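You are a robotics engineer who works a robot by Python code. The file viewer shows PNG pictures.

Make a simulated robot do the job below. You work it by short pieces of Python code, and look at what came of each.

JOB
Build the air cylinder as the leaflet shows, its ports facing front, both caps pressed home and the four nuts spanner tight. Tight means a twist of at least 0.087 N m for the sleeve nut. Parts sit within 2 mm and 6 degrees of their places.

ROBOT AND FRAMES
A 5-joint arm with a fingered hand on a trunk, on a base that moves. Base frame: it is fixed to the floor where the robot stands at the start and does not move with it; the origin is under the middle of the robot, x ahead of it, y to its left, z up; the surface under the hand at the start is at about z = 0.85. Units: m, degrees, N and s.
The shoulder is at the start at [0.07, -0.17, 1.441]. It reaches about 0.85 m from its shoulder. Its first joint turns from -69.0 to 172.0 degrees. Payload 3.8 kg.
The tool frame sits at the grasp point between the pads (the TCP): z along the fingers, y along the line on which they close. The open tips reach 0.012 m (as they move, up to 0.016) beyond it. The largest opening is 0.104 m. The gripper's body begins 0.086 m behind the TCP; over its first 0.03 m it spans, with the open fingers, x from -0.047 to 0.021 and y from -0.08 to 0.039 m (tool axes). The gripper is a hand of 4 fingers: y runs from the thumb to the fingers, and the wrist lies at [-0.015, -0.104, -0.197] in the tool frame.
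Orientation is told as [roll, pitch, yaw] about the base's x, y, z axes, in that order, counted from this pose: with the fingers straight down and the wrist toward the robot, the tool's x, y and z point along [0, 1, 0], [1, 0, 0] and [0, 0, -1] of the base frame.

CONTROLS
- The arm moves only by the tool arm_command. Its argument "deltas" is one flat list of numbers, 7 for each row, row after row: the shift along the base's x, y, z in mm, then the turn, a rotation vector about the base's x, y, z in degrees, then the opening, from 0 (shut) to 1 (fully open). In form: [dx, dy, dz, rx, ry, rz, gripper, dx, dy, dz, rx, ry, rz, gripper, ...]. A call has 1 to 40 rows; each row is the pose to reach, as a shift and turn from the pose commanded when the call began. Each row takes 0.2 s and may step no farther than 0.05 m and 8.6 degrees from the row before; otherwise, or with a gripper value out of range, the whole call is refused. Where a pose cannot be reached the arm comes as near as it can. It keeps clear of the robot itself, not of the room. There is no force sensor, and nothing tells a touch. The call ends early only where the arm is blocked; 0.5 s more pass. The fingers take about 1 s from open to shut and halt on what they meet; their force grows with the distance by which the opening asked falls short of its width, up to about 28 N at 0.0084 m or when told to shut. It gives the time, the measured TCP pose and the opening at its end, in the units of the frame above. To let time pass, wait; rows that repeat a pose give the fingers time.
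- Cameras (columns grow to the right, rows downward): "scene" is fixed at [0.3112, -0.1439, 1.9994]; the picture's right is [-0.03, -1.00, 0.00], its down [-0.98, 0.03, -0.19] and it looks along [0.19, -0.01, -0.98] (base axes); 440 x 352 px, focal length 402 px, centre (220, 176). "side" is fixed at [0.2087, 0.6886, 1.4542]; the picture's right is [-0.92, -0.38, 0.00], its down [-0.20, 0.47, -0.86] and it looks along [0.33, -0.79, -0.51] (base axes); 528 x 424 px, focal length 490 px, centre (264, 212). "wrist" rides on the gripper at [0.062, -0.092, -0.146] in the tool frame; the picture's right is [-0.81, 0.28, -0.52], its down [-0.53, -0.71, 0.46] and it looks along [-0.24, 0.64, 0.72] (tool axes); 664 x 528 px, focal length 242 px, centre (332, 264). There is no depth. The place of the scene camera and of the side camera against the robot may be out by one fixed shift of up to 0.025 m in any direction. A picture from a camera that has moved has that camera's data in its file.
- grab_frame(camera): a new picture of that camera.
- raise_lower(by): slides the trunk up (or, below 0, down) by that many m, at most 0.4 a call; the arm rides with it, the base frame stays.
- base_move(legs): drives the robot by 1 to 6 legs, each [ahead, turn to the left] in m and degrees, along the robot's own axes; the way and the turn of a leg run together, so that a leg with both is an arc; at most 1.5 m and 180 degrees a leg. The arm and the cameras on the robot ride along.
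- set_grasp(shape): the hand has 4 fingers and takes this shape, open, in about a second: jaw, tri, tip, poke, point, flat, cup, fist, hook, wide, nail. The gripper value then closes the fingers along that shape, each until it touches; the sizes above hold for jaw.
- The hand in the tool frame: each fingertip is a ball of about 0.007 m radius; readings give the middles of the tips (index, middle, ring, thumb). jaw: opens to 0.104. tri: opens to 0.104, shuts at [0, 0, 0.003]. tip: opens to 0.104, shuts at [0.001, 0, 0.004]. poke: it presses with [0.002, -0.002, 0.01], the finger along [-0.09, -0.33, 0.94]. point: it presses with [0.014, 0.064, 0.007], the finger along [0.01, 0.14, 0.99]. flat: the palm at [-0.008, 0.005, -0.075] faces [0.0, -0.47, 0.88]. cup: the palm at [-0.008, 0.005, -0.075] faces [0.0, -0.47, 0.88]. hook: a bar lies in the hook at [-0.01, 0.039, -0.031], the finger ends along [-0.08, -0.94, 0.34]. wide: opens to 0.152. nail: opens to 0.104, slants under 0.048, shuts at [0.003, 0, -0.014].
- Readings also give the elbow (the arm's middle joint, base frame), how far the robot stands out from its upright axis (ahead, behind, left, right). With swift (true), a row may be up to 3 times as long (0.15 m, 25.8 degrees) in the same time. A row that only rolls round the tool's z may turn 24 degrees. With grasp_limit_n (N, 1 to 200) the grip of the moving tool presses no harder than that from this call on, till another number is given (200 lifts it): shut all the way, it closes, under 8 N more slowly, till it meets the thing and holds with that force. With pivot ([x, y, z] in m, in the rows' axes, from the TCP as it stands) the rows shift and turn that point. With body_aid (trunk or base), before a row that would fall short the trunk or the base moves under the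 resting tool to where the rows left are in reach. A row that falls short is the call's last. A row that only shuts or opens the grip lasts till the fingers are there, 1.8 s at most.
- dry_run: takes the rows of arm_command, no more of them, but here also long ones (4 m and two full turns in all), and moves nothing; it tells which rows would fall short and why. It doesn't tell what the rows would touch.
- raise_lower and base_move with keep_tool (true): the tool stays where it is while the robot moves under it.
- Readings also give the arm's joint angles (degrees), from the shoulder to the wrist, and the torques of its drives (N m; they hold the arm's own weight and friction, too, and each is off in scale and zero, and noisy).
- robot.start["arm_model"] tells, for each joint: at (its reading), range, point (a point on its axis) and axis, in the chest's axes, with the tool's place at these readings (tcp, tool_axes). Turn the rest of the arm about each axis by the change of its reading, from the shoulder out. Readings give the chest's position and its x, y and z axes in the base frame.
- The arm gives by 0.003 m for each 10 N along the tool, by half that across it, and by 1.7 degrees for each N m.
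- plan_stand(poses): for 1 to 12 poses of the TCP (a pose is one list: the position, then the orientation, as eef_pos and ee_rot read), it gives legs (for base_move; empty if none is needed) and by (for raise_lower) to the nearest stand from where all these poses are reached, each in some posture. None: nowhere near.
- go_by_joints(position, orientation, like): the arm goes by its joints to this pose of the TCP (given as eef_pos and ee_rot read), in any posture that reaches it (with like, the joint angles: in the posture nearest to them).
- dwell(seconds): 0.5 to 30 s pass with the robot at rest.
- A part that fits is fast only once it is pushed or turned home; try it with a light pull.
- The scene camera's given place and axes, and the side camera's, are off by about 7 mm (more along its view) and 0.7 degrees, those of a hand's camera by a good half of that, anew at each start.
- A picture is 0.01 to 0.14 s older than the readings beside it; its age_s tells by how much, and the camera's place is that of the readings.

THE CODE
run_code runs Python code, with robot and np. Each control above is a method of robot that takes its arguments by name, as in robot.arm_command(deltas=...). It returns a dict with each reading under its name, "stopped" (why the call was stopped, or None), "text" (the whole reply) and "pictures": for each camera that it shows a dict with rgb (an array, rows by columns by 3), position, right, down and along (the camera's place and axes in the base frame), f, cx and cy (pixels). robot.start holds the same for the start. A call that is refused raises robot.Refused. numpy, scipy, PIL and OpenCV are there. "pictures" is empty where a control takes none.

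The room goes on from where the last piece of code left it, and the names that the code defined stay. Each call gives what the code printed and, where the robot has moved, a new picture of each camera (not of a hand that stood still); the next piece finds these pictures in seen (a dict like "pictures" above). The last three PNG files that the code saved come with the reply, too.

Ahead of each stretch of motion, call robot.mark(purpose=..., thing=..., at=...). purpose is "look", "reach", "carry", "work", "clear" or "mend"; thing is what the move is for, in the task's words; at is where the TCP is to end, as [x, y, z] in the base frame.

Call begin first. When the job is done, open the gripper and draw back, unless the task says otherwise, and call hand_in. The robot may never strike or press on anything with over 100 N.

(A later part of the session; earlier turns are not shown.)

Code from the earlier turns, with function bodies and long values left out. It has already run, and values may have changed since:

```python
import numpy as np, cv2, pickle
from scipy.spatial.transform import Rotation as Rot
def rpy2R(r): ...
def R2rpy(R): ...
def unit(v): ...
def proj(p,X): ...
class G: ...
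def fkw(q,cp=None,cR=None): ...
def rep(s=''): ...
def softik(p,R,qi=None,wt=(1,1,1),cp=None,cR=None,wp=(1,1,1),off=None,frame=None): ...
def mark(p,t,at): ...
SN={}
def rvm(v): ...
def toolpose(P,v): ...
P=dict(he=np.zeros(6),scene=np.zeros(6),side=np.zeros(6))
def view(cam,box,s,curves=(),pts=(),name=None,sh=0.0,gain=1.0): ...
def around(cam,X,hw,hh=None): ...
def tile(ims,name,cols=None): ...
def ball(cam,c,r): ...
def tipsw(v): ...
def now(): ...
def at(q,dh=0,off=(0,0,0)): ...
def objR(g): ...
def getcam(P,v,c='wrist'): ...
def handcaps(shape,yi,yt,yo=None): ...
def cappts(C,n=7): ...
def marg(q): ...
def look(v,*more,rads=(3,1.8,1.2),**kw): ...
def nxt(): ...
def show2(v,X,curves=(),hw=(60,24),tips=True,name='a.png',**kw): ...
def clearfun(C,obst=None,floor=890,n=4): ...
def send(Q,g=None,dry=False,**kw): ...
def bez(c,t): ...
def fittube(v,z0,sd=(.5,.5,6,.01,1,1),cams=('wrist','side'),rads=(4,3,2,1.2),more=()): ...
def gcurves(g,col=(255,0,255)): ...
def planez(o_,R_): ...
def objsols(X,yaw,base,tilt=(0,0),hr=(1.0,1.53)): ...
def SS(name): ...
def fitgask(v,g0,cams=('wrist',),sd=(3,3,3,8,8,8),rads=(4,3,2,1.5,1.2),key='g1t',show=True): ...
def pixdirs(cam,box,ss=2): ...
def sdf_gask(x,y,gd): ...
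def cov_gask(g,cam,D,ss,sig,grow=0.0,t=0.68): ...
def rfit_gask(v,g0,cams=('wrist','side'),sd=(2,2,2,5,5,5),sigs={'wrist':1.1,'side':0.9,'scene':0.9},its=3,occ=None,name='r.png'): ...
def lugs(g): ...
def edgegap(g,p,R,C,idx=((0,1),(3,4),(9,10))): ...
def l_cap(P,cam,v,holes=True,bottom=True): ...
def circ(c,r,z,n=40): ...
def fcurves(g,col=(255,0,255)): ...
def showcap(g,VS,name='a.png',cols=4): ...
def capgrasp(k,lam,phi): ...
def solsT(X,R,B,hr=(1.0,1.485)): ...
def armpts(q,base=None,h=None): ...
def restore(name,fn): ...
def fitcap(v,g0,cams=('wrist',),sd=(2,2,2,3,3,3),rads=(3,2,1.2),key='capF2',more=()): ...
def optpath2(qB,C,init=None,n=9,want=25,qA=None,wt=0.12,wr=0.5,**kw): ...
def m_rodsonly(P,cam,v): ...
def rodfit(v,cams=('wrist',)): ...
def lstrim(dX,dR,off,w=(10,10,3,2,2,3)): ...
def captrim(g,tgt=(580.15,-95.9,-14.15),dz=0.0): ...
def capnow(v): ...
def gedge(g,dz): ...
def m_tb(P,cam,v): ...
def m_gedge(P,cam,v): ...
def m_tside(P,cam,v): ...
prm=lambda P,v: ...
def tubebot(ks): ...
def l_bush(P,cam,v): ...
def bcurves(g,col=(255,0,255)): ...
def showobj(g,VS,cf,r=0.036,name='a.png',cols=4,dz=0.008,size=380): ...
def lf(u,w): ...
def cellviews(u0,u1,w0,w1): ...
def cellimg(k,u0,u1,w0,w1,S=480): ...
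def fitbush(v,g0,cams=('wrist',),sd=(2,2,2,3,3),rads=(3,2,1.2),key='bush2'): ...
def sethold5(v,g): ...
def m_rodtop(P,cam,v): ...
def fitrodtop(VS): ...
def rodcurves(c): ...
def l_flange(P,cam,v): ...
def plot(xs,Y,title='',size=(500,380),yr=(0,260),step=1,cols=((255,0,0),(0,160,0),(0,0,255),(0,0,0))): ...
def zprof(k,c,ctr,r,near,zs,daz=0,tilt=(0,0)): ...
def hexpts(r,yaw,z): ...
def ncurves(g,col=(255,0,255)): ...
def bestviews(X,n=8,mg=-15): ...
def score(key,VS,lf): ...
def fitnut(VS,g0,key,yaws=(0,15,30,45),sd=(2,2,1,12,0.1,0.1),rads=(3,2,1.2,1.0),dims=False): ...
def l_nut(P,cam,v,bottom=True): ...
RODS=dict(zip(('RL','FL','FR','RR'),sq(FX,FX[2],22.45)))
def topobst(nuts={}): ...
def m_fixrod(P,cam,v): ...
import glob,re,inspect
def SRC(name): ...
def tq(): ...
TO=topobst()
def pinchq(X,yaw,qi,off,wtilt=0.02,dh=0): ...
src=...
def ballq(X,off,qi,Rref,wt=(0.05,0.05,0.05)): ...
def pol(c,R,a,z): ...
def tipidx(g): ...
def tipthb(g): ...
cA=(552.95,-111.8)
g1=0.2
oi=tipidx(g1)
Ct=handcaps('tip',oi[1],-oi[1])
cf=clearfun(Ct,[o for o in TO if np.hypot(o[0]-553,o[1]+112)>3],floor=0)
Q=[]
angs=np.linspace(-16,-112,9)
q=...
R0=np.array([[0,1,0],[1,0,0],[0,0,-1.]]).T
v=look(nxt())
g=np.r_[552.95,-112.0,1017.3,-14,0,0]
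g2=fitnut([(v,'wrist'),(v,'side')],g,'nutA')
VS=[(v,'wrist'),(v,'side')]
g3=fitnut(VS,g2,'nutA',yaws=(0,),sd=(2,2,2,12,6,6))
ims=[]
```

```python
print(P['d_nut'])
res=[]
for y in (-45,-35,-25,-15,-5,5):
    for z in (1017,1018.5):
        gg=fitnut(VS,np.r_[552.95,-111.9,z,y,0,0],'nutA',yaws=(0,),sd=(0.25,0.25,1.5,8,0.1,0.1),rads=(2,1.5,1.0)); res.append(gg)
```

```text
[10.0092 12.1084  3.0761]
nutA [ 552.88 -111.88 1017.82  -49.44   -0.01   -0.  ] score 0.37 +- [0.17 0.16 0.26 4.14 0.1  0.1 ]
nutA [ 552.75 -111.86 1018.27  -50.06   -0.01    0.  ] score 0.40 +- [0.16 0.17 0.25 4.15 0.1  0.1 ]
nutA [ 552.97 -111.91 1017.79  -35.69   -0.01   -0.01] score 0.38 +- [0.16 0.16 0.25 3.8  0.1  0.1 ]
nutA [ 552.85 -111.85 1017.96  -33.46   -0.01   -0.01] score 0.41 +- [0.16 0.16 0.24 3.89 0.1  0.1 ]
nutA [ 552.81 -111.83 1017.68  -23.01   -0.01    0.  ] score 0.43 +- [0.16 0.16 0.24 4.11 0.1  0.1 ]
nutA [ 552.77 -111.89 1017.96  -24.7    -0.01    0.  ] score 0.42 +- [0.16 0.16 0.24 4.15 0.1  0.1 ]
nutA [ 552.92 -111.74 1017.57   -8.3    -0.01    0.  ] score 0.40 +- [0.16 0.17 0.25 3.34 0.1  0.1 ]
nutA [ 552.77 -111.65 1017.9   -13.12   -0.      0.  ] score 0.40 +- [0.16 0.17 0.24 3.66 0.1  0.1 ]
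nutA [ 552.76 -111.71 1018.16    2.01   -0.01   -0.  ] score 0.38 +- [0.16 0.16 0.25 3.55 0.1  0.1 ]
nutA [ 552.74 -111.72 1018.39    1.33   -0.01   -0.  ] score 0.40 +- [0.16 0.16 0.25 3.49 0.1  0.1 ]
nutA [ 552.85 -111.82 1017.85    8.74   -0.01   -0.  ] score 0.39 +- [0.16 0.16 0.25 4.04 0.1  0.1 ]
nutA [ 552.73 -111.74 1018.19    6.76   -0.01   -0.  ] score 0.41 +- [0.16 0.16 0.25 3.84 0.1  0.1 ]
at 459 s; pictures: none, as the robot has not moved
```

```python
print(SN[v].keys())
L=[]
for k,o in SN.items():
    if 'tips' in o:
        t=np.array(o['tips'])*1e3
        if t[1,2]<-40 and t[2,2]<-40 and t[3,1]<0: L.append((round(o.get('w',0)*1e3,1),k,t[0].round(1),t[3].round(1)))
for l in sorted(L,key=lambda x:x[0]): print(*l)
```

```text
dict_keys(['wrist', 'side', 'scene', 'p', 'R', 'tips', 'q', 'cp', 'cR', 'w', 'ib', 'built', 'tr', 'mask'])
0.0 s11 [2.1 3.4 3. ] [ 0.4 -7.7  4.5]
12.0 s224 [ 1.1 10.4  3.2] [  0.4 -11.2   2.1]
12.7 s221 [ 1.1 10.4  3.2] [  0.2 -10.7   2. ]
12.7 s222 [ 1.1 10.4  3.2] [  0.2 -10.7   2. ]
12.7 s223 [ 1.1 10.4  3.2] [  0.2 -10.7   2. ]
19.8 s225 [ 1.1 13.7  3.1] [  0.1 -14.4   3.3]
21.8 s9 [ 0.1 18.3  3.9] [ -0.2 -20.8   2.8]
24.0 s41 [  2.9  18.6 -13.4] [  3.1 -20.7 -14.7]
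24.5 s42 [  2.9  18.6 -13.4] [  1.9 -21.2 -15.4]
26.0 s160 [  1.6  20.2 -13.2] [  1.4 -21.9 -15.4]
26.0 s161 [  1.6  20.2 -13.2] [  1.4 -21.9 -15.4]
26.0 s162 [  1.6  20.2 -13.2] [  1.4 -21.9 -15.4]
26.0 s163 [  1.6  20.2 -13.2] [  1.4 -21.9 -15.4]
26.0 s164 [  1.6  20.2 -13.2] [  1.4 -21.9 -15.4]
26.8 s159 [  2.7  20.5 -13.6] [  1.4 -21.9 -15.4]
27.9 s40 [  2.9  18.6 -13.4] [  2.9 -23.7 -15.3]
28.6 s14 [ 0.5 21.8  4.5] [  0.  -22.9   3.3]
30.0 s220 [ 1.2 18.1  2.4] [  0.1 -16.8   2.5]
31.5 s31 [ 0.2 21.1  3.6] [  0.3 -22.5   3.8]
31.5 s32 [ 0.2 21.1  3.6] [  0.5 -22.1   2.3]
31.5 s33 [ 0.2 21.1  3.6] [  0.5 -22.1   2.3]
32.0 s111 [  2.2  23.4 -12.6] [  2.9 -24.4 -14.6]
32.0 s112 [  2.2  23.4 -12.6] [  2.9 -24.4 -14.6]
32.0 s113 [  2.2  23.4 -12.6] [  2.9 -24.4 -14.6]
32.4 s114 [  2.4  23.4 -13.8] [  2.9 -24.4 -14.6]
32.4 s115 [  2.4  23.4 -13.8] [  2.9 -24.4 -14.6]
32.4 s116 [  2.4  23.4 -13.8] [  2.9 -24.4 -14.6]
32.6 s30 [ 0.  22.5  4.4] [  0.3 -22.5   3.8]
32.9 s118 [  2.4  23.4 -13.8] [  1.1 -26.2 -14.4]
32.9 s143 [  1.8  22.3 -13.5] [  2.3 -26.  -14.6]
32.9 s144 [  1.8  22.3 -13.5] [  2.3 -26.  -14.6]
32.9 s145 [  1.8  22.3 -13.5] [  2.3 -26.  -14.6]
33.1 s141 [  1.8  22.3 -13.5] [  2.3 -26.  -14.6]
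33.1 s142 [  1.8  22.3 -13.5] [  2.3 -26.  -14.6]
33.2 s117 [  2.4  23.4 -13.8] [  1.1 -24.9 -14.3]
35.4 s140 [  1.8  24.3 -15. ] [  2.3 -26.  -14.6]
36.0 s165 [  0.9  26.3 -13. ] [  2.3 -26.1 -15.1]
41.1 s157 [  1.2  28.  -13.8] [  1.1 -27.9 -15.4]
41.1 s158 [  1.4  27.7 -13.9] [  1.1 -27.9 -15.4]
41.6 s43 [  0.3  28.6 -14.1] [  1.  -27.9 -14.7]
41.6 s44 [  0.3  28.6 -14.1] [  1.  -27.9 -14.7]
42.3 s146 [  1.5  29.  -13.3] [  1.3 -30.7 -15.1]
43.0 s38 [  0.7  28.5 -13.4] [  0.5 -29.3 -14.9]
43.1 s119 [  1.2  28.6 -14.4] [  1.1 -30.7 -14.9]
43.3 s39 [  0.7  28.5 -13.4] [  0.5 -29.3 -14.9]
45.3 s34 [ 0.7 29.1  4.1] [ -0.2 -31.3   3.1]
45.6 s35 [ 0.7 29.1  4.1] [ -0.2 -31.3   3.1]
45.6 s36 [ 0.7 29.1  4.1] [ -0.2 -31.3   3.1]
46.4 s37 [  1.   29.6 -13.1] [  1.1 -29.5 -14.2]
46.8 s138 [  1.4  29.5 -14.1] [  0.6 -31.3 -15.5]
46.8 s139 [  1.4  29.5 -14.1] [  0.6 -31.3 -15.5]
47.3 s110 [  1.2  30.7 -13.8] [  1.  -30.4 -14.7]
47.4 s109 [  1.2  30.7 -13.8] [  0.9 -31.  -13.7]
48.0 s29 [-0.6 30.6  4. ] [  0.7 -32.1   3.1]
48.5 s8 [ 0.2 30.9  3.7] [ -0.1 -32.4   3.1]
48.8 s13 [-0.4 30.6  4.4] [ -0.4 -31.8   2.2]
49.6 s28 [-0.6 30.6  4. ] [  0.7 -32.1   3.1]
64.3 s10 [-0.4 38.5  3.7] [ -0.4 -41.    3.6]
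66.1 s12 [ 0.3 38.2  4.4] [  0.7 -40.1   3.3]
69.4 s5 [ 0.2 42.1  4.3] [  1.1 -43.5   3.1]
69.4 s6 [ 0.2 42.1  4.3] [  1.1 -43.5   3.1]
69.4 s7 [ 0.2 42.1  4.3] [  1.1 -43.5   3.1]
71.0 s2 [ 0.2 42.1  4.3] [ -0.5 -42.2   2.9]
71.1 s4 [ 0.2 42.1  4.3] [  0.3 -43.3   3. ]
71.2 s3 [ 0.2 42.1  4.3] [  0.3 -43.3   3. ]
98.1 s219 [ 0.8 58.2  2. ] [ -0.3 -58.4   0.8]
101.8 s156 [-0.2 57.3  2.6] [ -0.1 -59.5   1.9]
103.3 s1 [ 0.1 57.4  3.8] [ -0.2 -59.2   2.4]
at 459 s; pictures: none, as the robot has not moved
```

```python
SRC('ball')
ims=[]
for k,ys in (('s224',(10.4,12.5,-11.2,-12.5)),('s225',(13.7,17.4,-14.4,-17.4))):
    p,R=toolpose(P,k)
    for cn,h in (('wrist',40),('side',18)):
        c=getcam(P,k,cn); cur=[]
        for y,col in zip(ys,[(255,0,0),(0,160,255)]*2):
            b=ball(c,p+R@np.array([0.7,y,3.2])*1e-3,0.0067); b=b[0] if isinstance(b,tuple) else b; cur.append((b,col))
        ims.append(view(c,around(c,p,h),300/h,sh=0.5,curves=cur))
tile(ims,'a.png',cols=2)
```

```text
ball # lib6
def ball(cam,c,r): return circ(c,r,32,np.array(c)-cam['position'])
at 459 s; pictures: a.png
```

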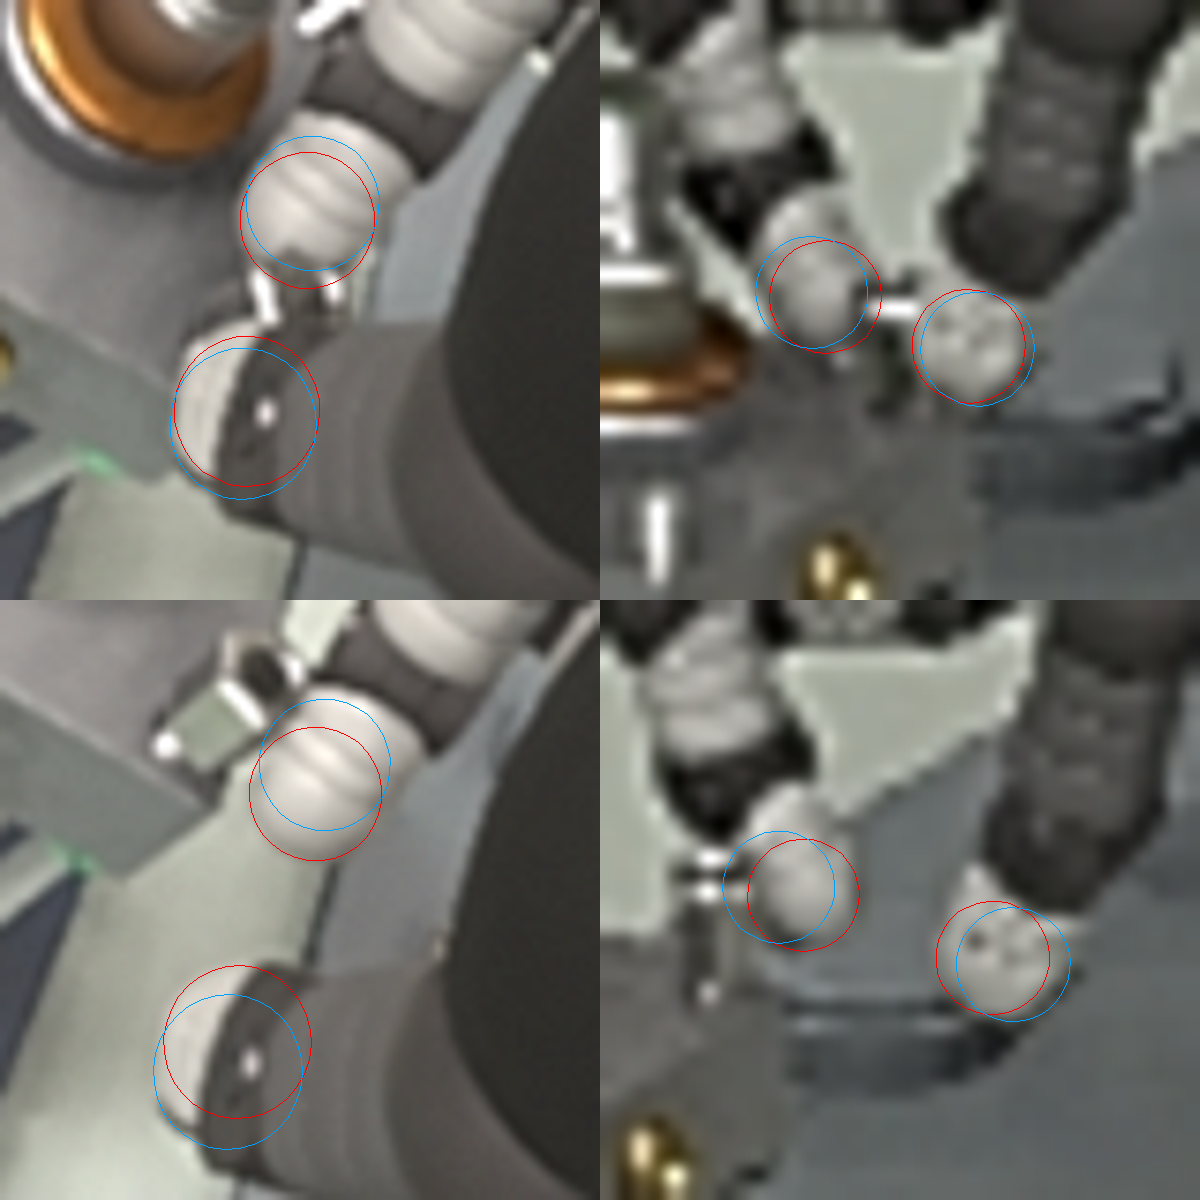

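```python
def nutvis(g,cam,col=(255,0,255)):
    af,Hn,ri=P['d_nut']; V=hexpts(af/np.sqrt(3),0,0); R=objR(g); c=R.T@(cam['position']*1e3-g[:3]); f=[(c-V[i])@(V[i]+V[i+1])>0 for i in range(6)]; L=[V,circ0((0,0),ri,0,20)]
    for i in range(6):
        if f[i]: L.append(np.array([V[i],V[i]-[0,0,Hn],V[i+1]-[0,0,Hn],V[i+1]]))
    return [((g[:3]+l@R.T)*1e-3,col) for l in L]
ims=[]
c=getcam(P,v,'wrist')
for y in (None,-14,-24,-34,-44,-54):
    g=np.r_[552.9,-111.9,1017.8,y or 0,0,0]; ims.append(view(c,around(c,np.array([553,-112,1012])*1e-3,16),14,sh=0.7,curves=nutvis(g,c) if y else []))
tile(ims,'a.png',cols=3)
```

```text
at 459 s; pictures: a.png
```

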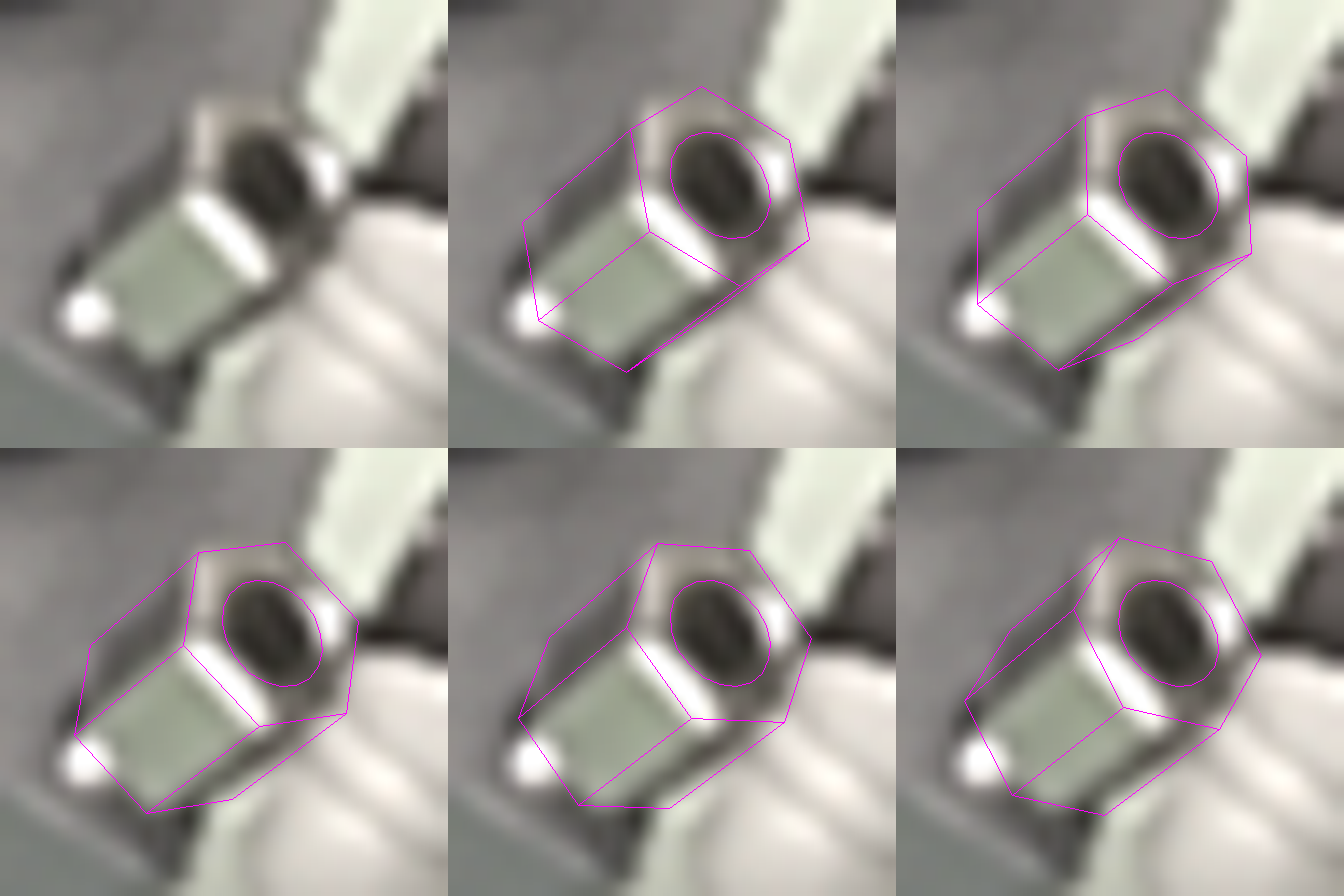

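```python
src='''
OI=np.array([0.3,57.5,3.0]); OT=np.array([-0.2,-59.3,2.2]); CP=(580.7,-95.5)
def zorb(c,a,z0,R=12.2,want=8.3):
    X=pol(c,R,a,0); d=np.hypot(X[0]-CP[0],X[1]-CP[1])-14
    return max(z0,1014.2+np.sqrt(max(want**2-max(d,0)**2,0))) if d<want else z0
def orbclear(nm,q0,fing,nuts={},z0=1015.5,n=12,verbose=False):
    """least clearances of the open hand while the tip goes round nut nm, orientation as at q0"""
    c=np.array(RODS[nm][:2]); C=handcaps('tip',57.5,-59.3); X,r=cappts(C,5); off=OI if fing=='i' else OT; R=G.dR@fkw(q0)[1]
    T=np.array([o for o in topobst(nuts) if np.hypot(o[0]-c[0],o[1]-c[1])>3]); k=0 if fing=='i' else 45; best=99
    for a in np.arange(n)*360/n:
        W=pol(c,12.2,a,zorb(c,a,z0))+(X-off)@R.T
        d=np.hypot(np.maximum(np.linalg.norm(W[:,None,:2]-T[None,:,:2],axis=2)-T[:,2],0),np.maximum(W[:,2:3]-T[:,3],0)).min(1)-r
        d[k:k+2]=99; best=min(best,d.min())
    ax=R@unit(C[0 if fing=='i' else 9][1]-C[0 if fing=='i' else 9][0])
    return best,np.degrees(np.arccos(ax[2]))
'''
open('lib53.py','w').write(src); exec(src)
print(RODS)
out=[]
for yaw in (-30,-20,-10,0):
    for ro in (-12,-6,0,6,12):
        for pi_ in (-10,0,10):
            q=ballq(np.r_[cA,1015.5],OI,G.q,rpy2R([ro,pi_,yaw])); e=np.linalg.norm(at(q,0,OI*1e-3)*1e3-np.r_[cA,1015.5])
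            cl,ln=orbclear('FR',q,'i'); out.append((round(cl,1),round(ln),round(marg(q)),np.round(R2rpy(G.dR@fkw(q)[1])),np.round(q),round(e,1)))
for o in sorted(out,key=lambda o:-o[0]+0.15*o[1])[:14]: print(*o)
```

```text
{'RL': array([607.5049, -79.4808]), 'FL': array([563.9531, -68.5604]), 'FR': array([ 553.0328, -112.1122]), 'RR': array([ 596.5845, -123.0325])}
4.5 1 13 [  8.   6. -27.] [-13.  26. 131. -97.  73.] 0.1
4.6 2 13 [ 11.   7. -31.] [-13.  26. 131. -97.  78.] 0.1
4.7 3 12 [ 10.   4. -24.] [-17.  29. 132. -91.  73.] 0.1
4.7 3 12 [ 10.   4. -23.] [-17.  28. 132. -92.  72.] 0.1
4.7 4 12 [  7.   3. -19.] [-18.  29. 132. -90.  68.] 0.1
4.8 5 12 [ 13.   5. -28.] [-17.  28. 132. -91.  79.] 0.1
4.4 3 13 [  6.   6. -23.] [-14.  27. 131. -96.  69.] 0.1
5.0 7 12 [ 15.   3. -24.] [-21.  30. 132. -85.  79.] 0.1
5.0 7 11 [ 12.   2. -19.] [-22.  32. 133. -83.  75.] 0.1
4.8 6 12 [  8.   1. -15.] [-21.  31. 132. -85.  68.] 0.1
4.9 7 11 [  9.   1. -15.] [-22.  32. 133. -83.  70.] 0.1
4.7 6 12 [  5.   2. -15.] [-19.  30. 132. -88.  64.] 0.1
5.1 9 11 [ 14.  -0. -16.] [-25.  34. 133. -77.  76.] 0.1
5.3 11 12 [13. -4. -8.] [-30.  39. 132. -67.  74.] 0.1
at 459 s; pictures: none, as the robot has not moved
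```

```python
Rc=rpy2R([10,4,-23]); Ra=now()[1]; Q=[]; gs=[]; q=G.q.copy()
X0=at(G.q,0,np.array([1.1,13.7,3.1])*1e-3)*1e3; X1=pol(cA,17,-115,1015.5); print(X0,X1)
for t in (0.08,0.22,0.4,0.6,0.78,0.92,1.0):
    g_=0.2+0.8*t; off=np.array([1.1,13.7,3.1])*(1-t)+OI*t; Rr=rvm(t*np.degrees(Rot.from_matrix(Rc@Ra.T).as_rotvec()))@Ra
    q=ballq(X0+(X1-X0)*min(1,t*2.5),off,q,Rr); Q.append(q); gs.append(g_)
mark('work','nut (front right)',at(Q[-1]))
send(Q,gs,grasp_limit_n=200); rep(); print(tq(),G.r['fingertips'])
v=look(nxt()); p,R=toolpose(P,v); ims=[]
for cn,h in (('wrist',40),('side',18)):
    c=getcam(P,v,cn); ims.append(view(c,around(c,p+R@OI*1e-3,h),380/h,sh=0.5,curves=[ball(c,p+R@OI*1e-3,0.0067)]+nutvis(np.r_[552.9,-111.9,1017.5,-31,0,0],c,(0,255,255))))
tile(ims,'a.png'); print((p+R@OI*1e-3)*1e3)
```

```text
[ 545.7886 -121.5248 1011.6738] [ 545.7655 -127.2072 1015.5   ]
 t461.2 p [ 0.4944 -0.1032  1.0211] rpy [  9.5   3.2 -23.3] w0.0987 h1.4400 base [ 0.0284 -0.0216 31.8   ] | meas-model mm [ 2.2 -0.3  2.1] deg [-0.4  0.2  0. ]
[ 2.46  6.31  1.3   6.73  0.05  0.4  -0.06] [[-0.0001, 0.058, 0.0035], [-0.0093, -0.0042, -0.0465], [-0.0252, -0.0072, -0.0542], [0.0011, -0.0583, 0.0019]]
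n 223 med|r| 0.12
s226 [ 0.36 -0.21  0.42 -0.01 -0.12 -0.01] +- [0.2  0.15 0.21 0.05 0.07 0.02]
corr mm [ 1.12 -1.28  1.86] deg [-0.26  0.09  0.02]
[ 546.2225 -126.1365 1014.8448]
at 461 s; pictures: scene, wrist, side, a.png
```

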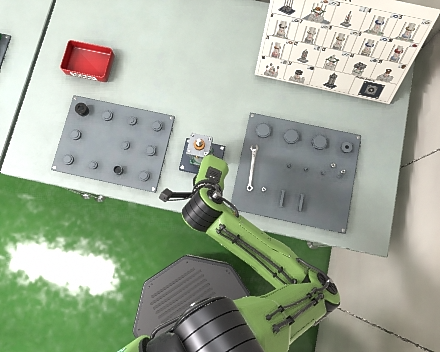

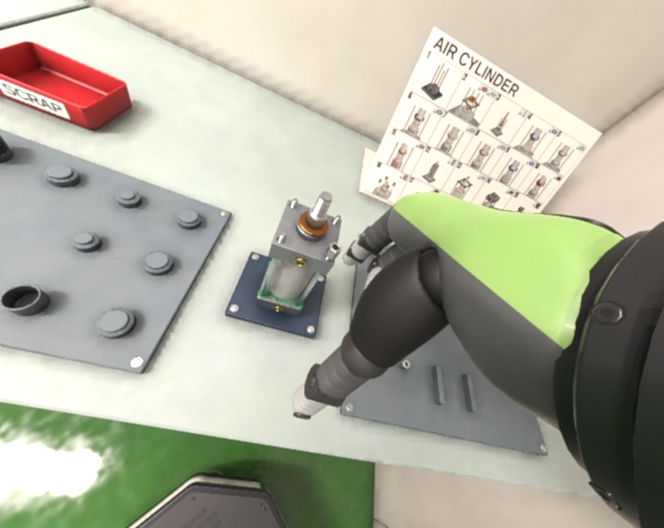

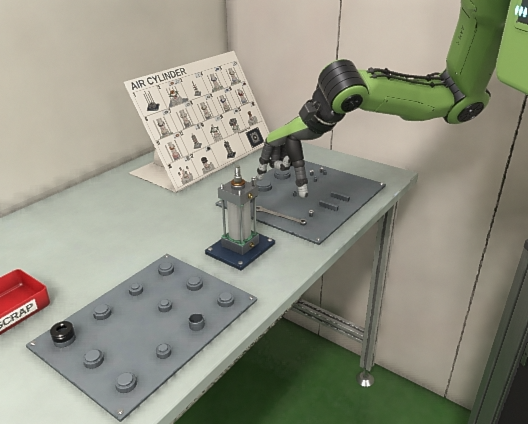

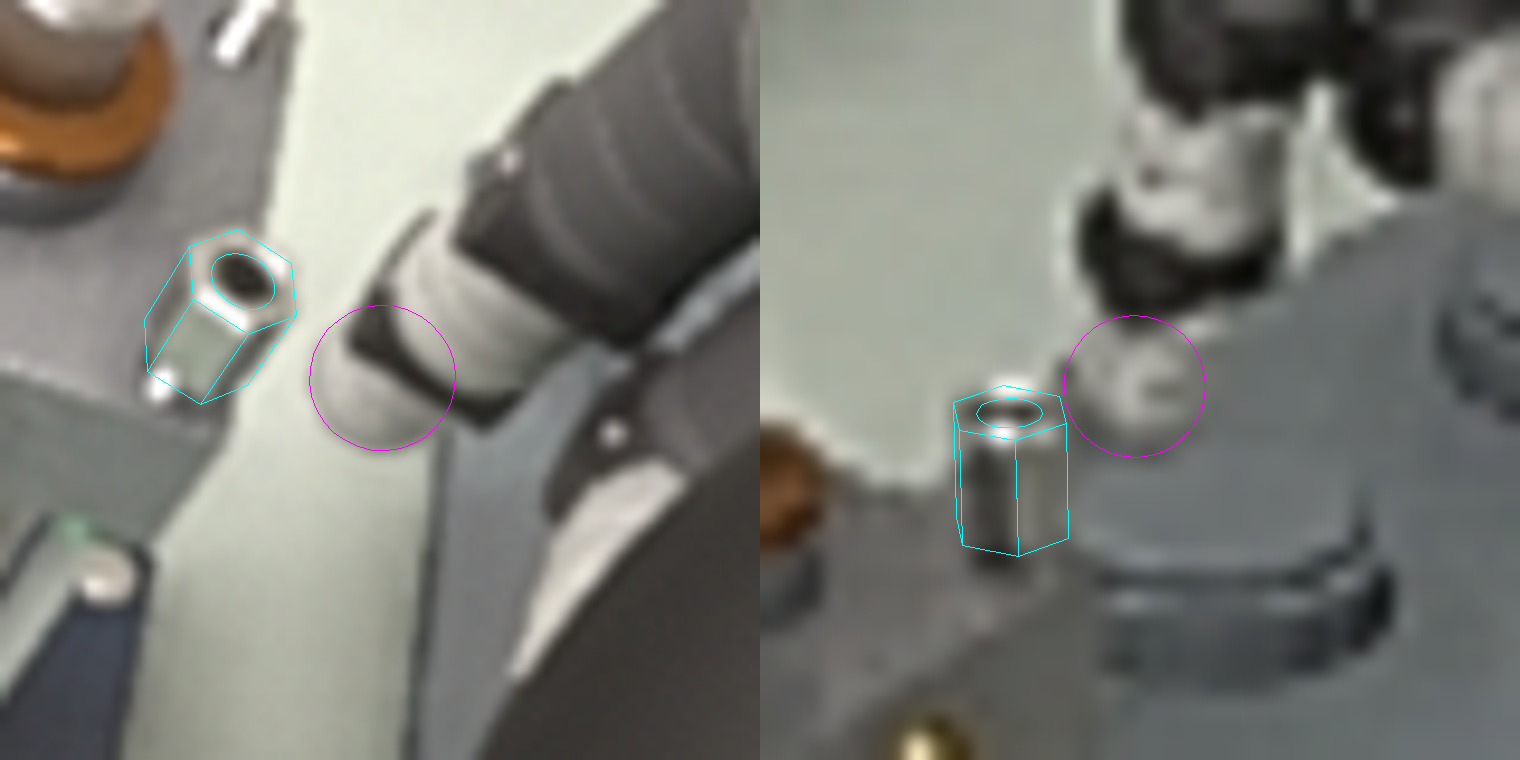

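```python
OI=np.array([0.4,58.0,2.8])
def orbitQ(c,way,off,Rref,q=None):
    q=G.q.copy() if q is None else q; Q=[]
    for R_,a,z in way: q=ballq(pol(c,R_,a,z),off,q,Rref); Q.append(q)
    return Q
cA=(552.9,-111.9); Rc=now()[1]
way=[(14.5,-118,1019),(11.5,-124,1020)]+[(8.9-0.5*i/17,-135-20*i,1020.0) for i in range(18)]
Q=orbitQ(cA,way,OI,Rc); print(min(marg(q) for q in Q))
mark('work','nut (front right)',at(Q[-1]))
send(Q,1.0); rep(); print(tq(),G.r['fingertips'])
v=look(nxt()); p,R=toolpose(P,v)
def nutshow(v,c,z,yaw,name='a.png',off=None):
    ims=[]; p,R=toolpose(P,v)
    for ov in (0,1):
        for cn,h in (('wrist',22),('side',12)):
            cam=getcam(P,v,cn); ims.append(view(cam,around(cam,np.r_[c[0],c[1],1011]*1e-3,h),230/h,sh=0.6,curves=(nutvis(np.r_[c[0],c[1],z,yaw,0,0],cam)+([ball(cam,p+R@off*1e-3,0.0067)] if off is not None else [])) if ov else []))
    tile(ims,name,cols=2)
nutshow(v,cA,1017.5,-31,off=OI)
```

```text
9.792013993061772
 t465.7 p [ 0.4956 -0.0984  1.0271] rpy [  9.5   3.3 -23.3] w0.0981 h1.4400 base [ 0.0284 -0.0216 31.8   ] | meas-model mm [ 0.8 -2.1  2.9] deg [-0.5  0.2 -0.1]
[3.36 5.93 1.32 7.23 0.04 0.3  0.03] [[0.0001, 0.0583, 0.002], [-0.0093, -0.0042, -0.0465], [-0.0252, -0.0072, -0.0542], [0.0004, -0.06, 0.0014]]
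n 231 med|r| 0.13
s227 [ 0.62 -0.36 -0.1  -0.02 -0.09  0.  ] +- [0.21 0.16 0.22 0.05 0.07 0.02]
corr mm [ 1.33 -2.29  2.68] deg [-0.37  0.06  0.  ]
at 466 s; pictures: scene, wrist, side, a.png
```

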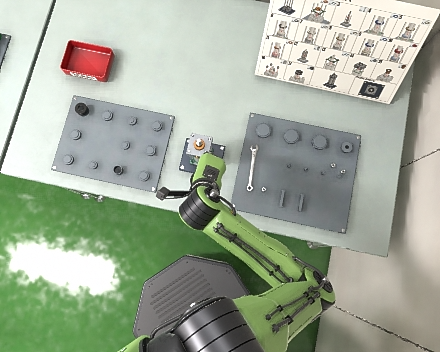

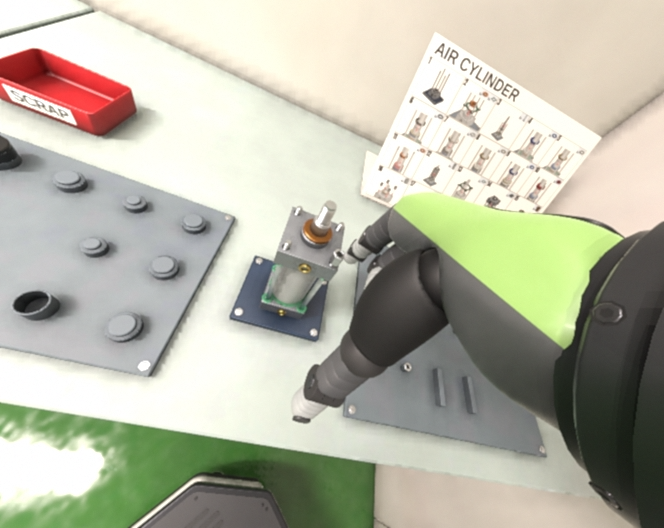

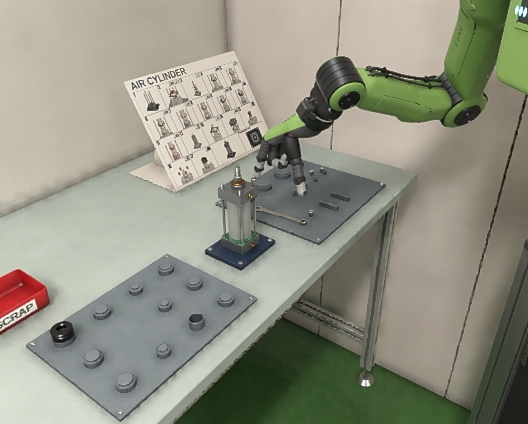

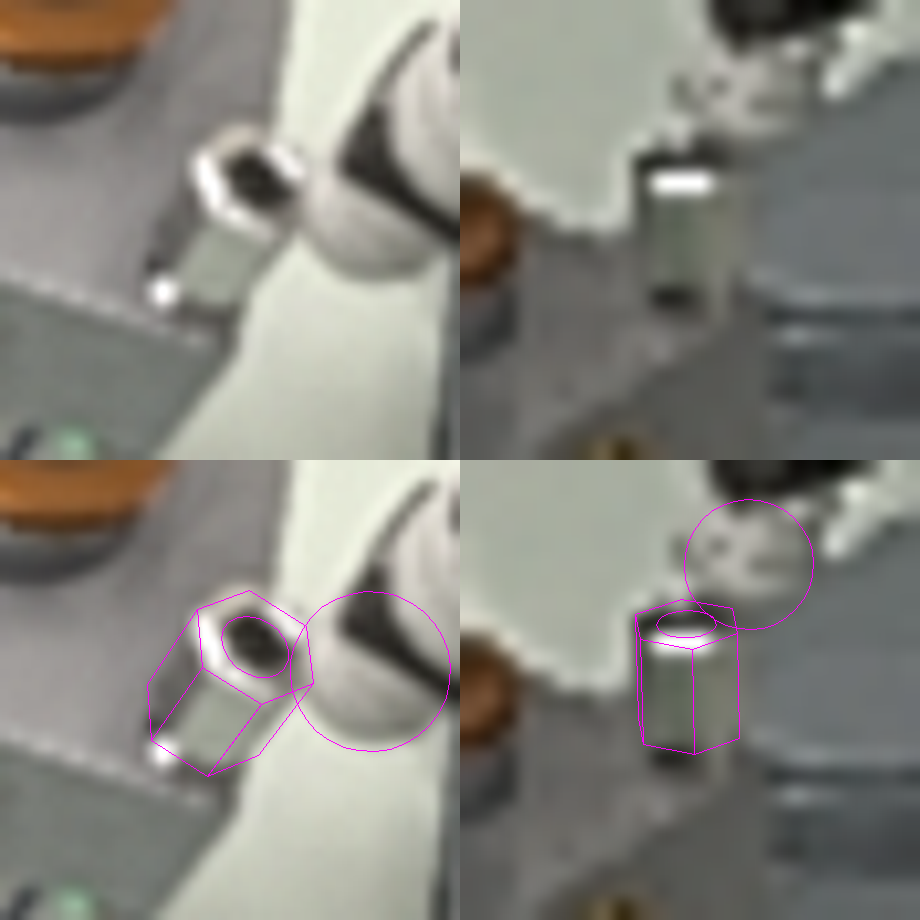

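```python
print('ball',(p+R@OI*1e-3)*1e3)
G.dp=np.array([1.15,-1.6,2.2])*1e-3
dp0=G.dp.copy()
Q=orbitQ(cA,[(8.6,-117,1017.5),(8.2,-122,1015.3),(8.2,-128,1015.0)],OI,Rc); send(Q,1.0); rep(); print(tq(),G.r['fingertips'])
va=look(nxt()); G.dp=dp0.copy()
Q=orbitQ(cA,[(8.2,-134,1015.0),(8.2,-140,1015.0)],OI,Rc); send(Q,1.0); rep(); print(tq(),G.r['fingertips'])
vb=look(nxt()); 
ims=[]
for cn,h in (('wrist',20),('side',11)):
    for k in ('s227',va,vb):
        cam=getcam(P,k,cn); ims.append(view(cam,around(cam,np.r_[cA,1011]*1e-3,h),240/h,sh=0.6))
        if cn=='side': p,R=toolpose(P,k); b=(p+R@OI*1e-3)*1e3; print(k,b,np.hypot(*(b[:2]-cA)),np.degrees(np.arctan2(b[1]-cA[1],b[0]-cA[0])))
tile(ims,'a.png',cols=3)
```

```text
ball [ 549.5594 -120.5609 1020.9119]
 t466.8 p [ 0.4931 -0.0983  1.0231] rpy [  9.6   3.9 -23. ] w0.0958 h1.4400 base [ 0.0284 -0.0216 31.8   ] | meas-model mm [-0.2 -3.3  3.8] deg [-0.5  0.4  0.1]
[ 4.7   5.01  1.2   7.33  0.03  0.75 -0.07] [[0.0001, 0.0572, 0.0022], [-0.0093, -0.0042, -0.0465], [-0.0252, -0.0072, -0.0542], [-0.0004, -0.0609, 0.0024]]
n 218 med|r| 0.14
s228 [ 0.71 -0.71 -0.96  0.   -0.07 -0.06] +- [0.21 0.16 0.22 0.05 0.07 0.02]
corr mm [ 0.71 -3.06  2.88] deg [-0.39  0.21  0.02]
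 t468.4 p [ 0.4916 -0.0947  1.0218] rpy [ 10.2   4.  -22.8] w0.1001 h1.4400 base [ 0.0284 -0.0216 31.9   ] | meas-model mm [-0.4 -0.8  2.4] deg [-0.1  0.2  0.1]
[5.24 6.28 1.18 6.69 0.08 0.82 0.05] [[-0.001, 0.0549, 0.0035], [-0.0093, -0.0042, -0.0465], [-0.0252, -0.0072, -0.0542], [0.0015, -0.0599, 0.002]]
n 208 med|r| 0.11
s229 [-0.1  -0.08 -0.21  0.03 -0.03  0.08] +- [0.21 0.16 0.23 0.05 0.07 0.02]
corr mm [-0.5  -0.23  2.12] deg [-0.05  0.15  0.21]
s227 [ 549.5594 -120.5609 1020.9119] 9.282816897268217 -111.09190950179139
s228 [ 547.3904 -119.8472 1015.627 ] 9.670287826873812 -124.73274311671652
s229 [ 545.012  -115.6072 1014.795 ] 8.71571982667998 -154.82704639289122
at 469 s; pictures: scene, wrist, side, a.png
```

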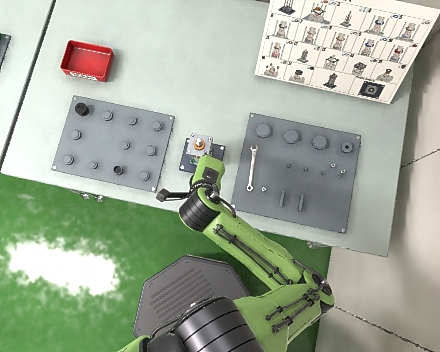

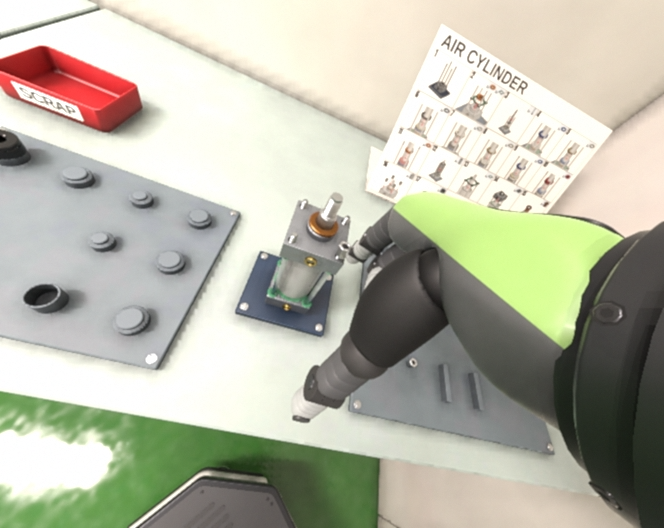

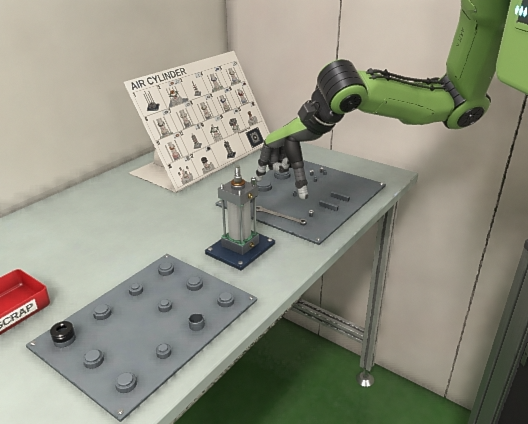

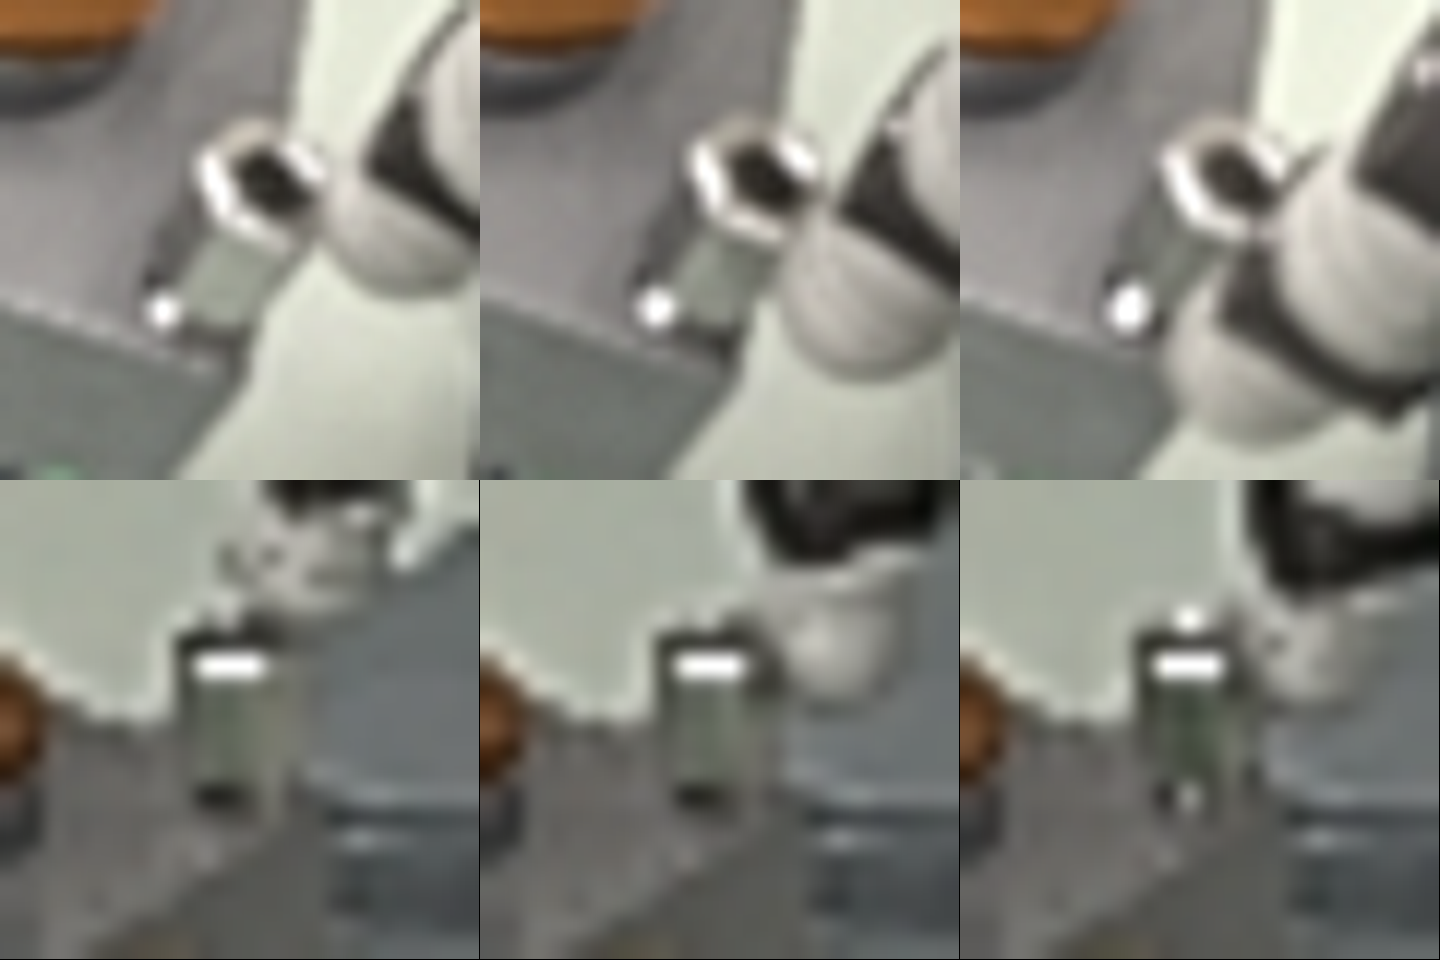

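```python
cam=getcam(P,'s229','side'); u=proj(cam,np.array([552.9,-111.9,1017.5])*1e-3); print(u, proj(cam,np.array([552.9,-111.9,1016.5])*1e-3)-u)
x0,y0=int(u[0]),int(u[1])
for k in ('s222','s223','s224','s225','s226','s227','s228','s229'):
    a=getcam(P,k,'side')['rgb'].astype(float).mean(2); print(k,a[y0-5:y0+10,x0-1:x0+2].mean(1).round().astype(int))
print([k for k in SN][:5])
best=[]
for k in SN:
    try: c=getcam(P,k,'wrist')
    except Exception: continue
    X=np.array([781,-474,900])*1e-3; d=(X-c['position'])@c['along']; uu=proj(c,X)
    if d>0 and 0<uu[0]<664 and 0<uu[1]<528: best.append((round(np.linalg.norm(X-c['position']),3),k,uu.round()))
print(sorted(best,key=lambda b:b[0])[:14])
```

```text
[253.8278 178.5688] [0.0097 0.4524]
s222 [142  96 197 110  96  87  84  86  92 160 154 157 153 123  95]
s223 [170 171 165 160  98 223 106  77  74  70  74 109  97  90  93]
s224 [169 171 172 168 127  90 213 101  70  68  58  59  60  77  90]
s225 [ 48  40  44 103 178  84 163  96  82  85  80  82 103  92  95]
s226 [167 167 167 172 191  93 169  97  82  84  83  81  63  84 103]
s227 [166 152 150 164 123  86 223 120 103 101 100  95  65  83 104]
s228 [170 170 169 173 145  92 222 121 104 103 100  94  65  82  99]
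s229 [168 169 169 173 172 100 226 106  81  82  79  80  89  89  97]
['s0', 's1', 's2', 's3', 's4']
[(np.float64(0.266), 's19', array([515., 521.])), (np.float64(0.267), 's18', array([514., 522.])), (np.float64(0.288), 's57', array([106., 221.])), (np.float64(0.288), 's58', array([105., 220.])), (np.float64(0.292), 's15', array([455., 507.])), (np.float64(0.333), 's168', array([402., 276.])), (np.float64(0.337), 's169', array([400., 276.])), (np.float64(0.338), 's56', array([111., 256.])), (np.float64(0.338), 's59', array([113., 254.])), (np.float64(0.338), 's183', array([506., 249.])), (np.float64(0.338), 's184', array([506., 250.])), (np.float64(0.346), 's185', array([490., 258.])), (np.float64(0.353), 's182', array([478., 265.])), (np.float64(0.386), 's186', array([440., 290.]))]
at 469 s; pictures: none, as the robot has not moved
```

```python
ims=[]
for k in ('s57','s168','s183','s59'):
    c=getcam(P,k,'wrist'); ims.append(view(c,(0,0,664,528),1.0))
tile(ims,'a.png',cols=2)
```

```text
at 469 s; pictures: a.png
```

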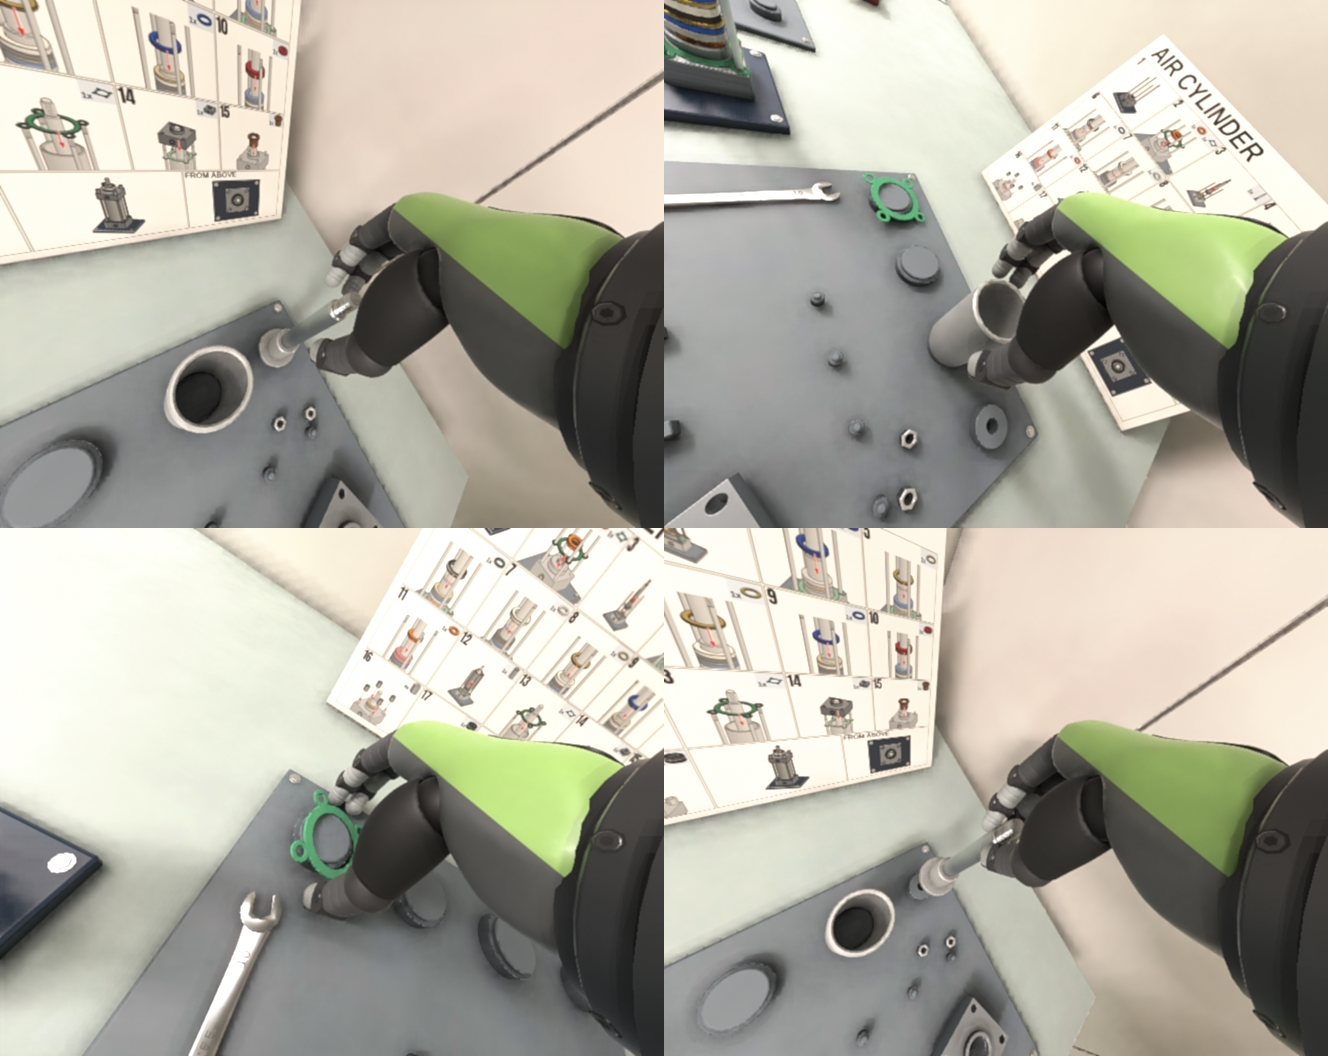

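```python
ims=[view(getcam(P,'s57','wrist'),(80,168,160,248),7,sh=0.8),view(getcam(P,'s58','wrist'),(80,168,160,248),7,sh=0.8),view(getcam(P,'s183','wrist'),(335,130,415,210),7,sh=0.8),view(getcam(P,'s57','wrist'),(195,162,275,242),7,sh=0.8)]
tile(ims,'a.png',cols=2)
```

```text
at 469 s; pictures: a.png
```

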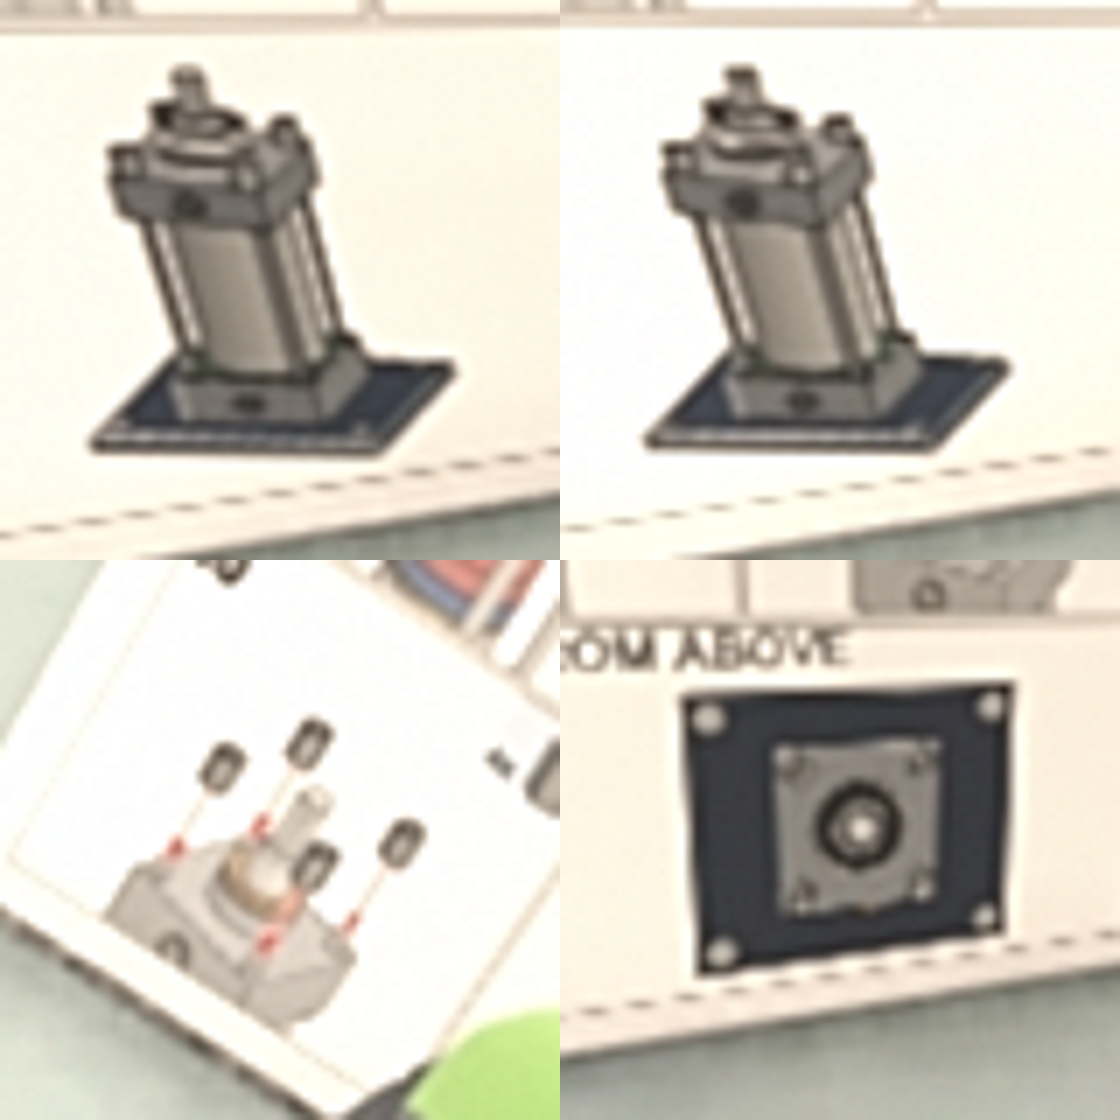

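```python
G.dp=dp0.copy()
way=[(8.8,a,1014.6) for a in range(-160,-281,-20)]+[(13.5,-288,1015.5),(13.5,-300,1021.5),(9.0,-325,1021.5),(8.6,-345,1020.5),(8.8,-362,1018.0),(8.8,-380,1015.5)]+[(8.8,a,1014.3) for a in range(-400,-481,-20)]+[(14,-487,1014.3)]
Q=orbitQ(cA,way,OI,Rc); send(Q,1.0); rep(); print(tq(),G.r['fingertips'])
v=look(nxt()); nutshow(v,cA,1017.5,-31,off=OI)
a=getcam(P,v,'side')['rgb'].astype(float).mean(2); print(a[y0-5:y0+10,x0-1:x0+2].mean(1).round().astype(int))
```

```text
t472.9 p [ 0.4897 -0.1005  1.0206] rpy [  9.5   3.8 -23.1] w0.1008 h1.4400 base [ 0.0284 -0.0216 31.8   ] | meas-model mm [-0.2 -1.   2.1] deg [-0.4  0.3  0.2]
[ 3.1   5.68  1.13  6.91  0.03  0.34 -0.05] [[0.0004, 0.0558, 0.0032], [-0.0093, -0.0042, -0.0465], [-0.0252, -0.0072, -0.0542], [-0.0008, -0.0605, 0.0016]]
n 232 med|r| 0.13
s230 [-0.27 -0.15  0.16  0.05 -0.05 -0.04] +- [0.2  0.16 0.22 0.05 0.07 0.02]
corr mm [ 0.04 -1.48  2.55] deg [-0.27  0.23  0.01]
[166 167 168 171 158  86 169  92  77  79  79  78  61  85 105]
at 473 s; pictures: scene, wrist, side, a.png
```

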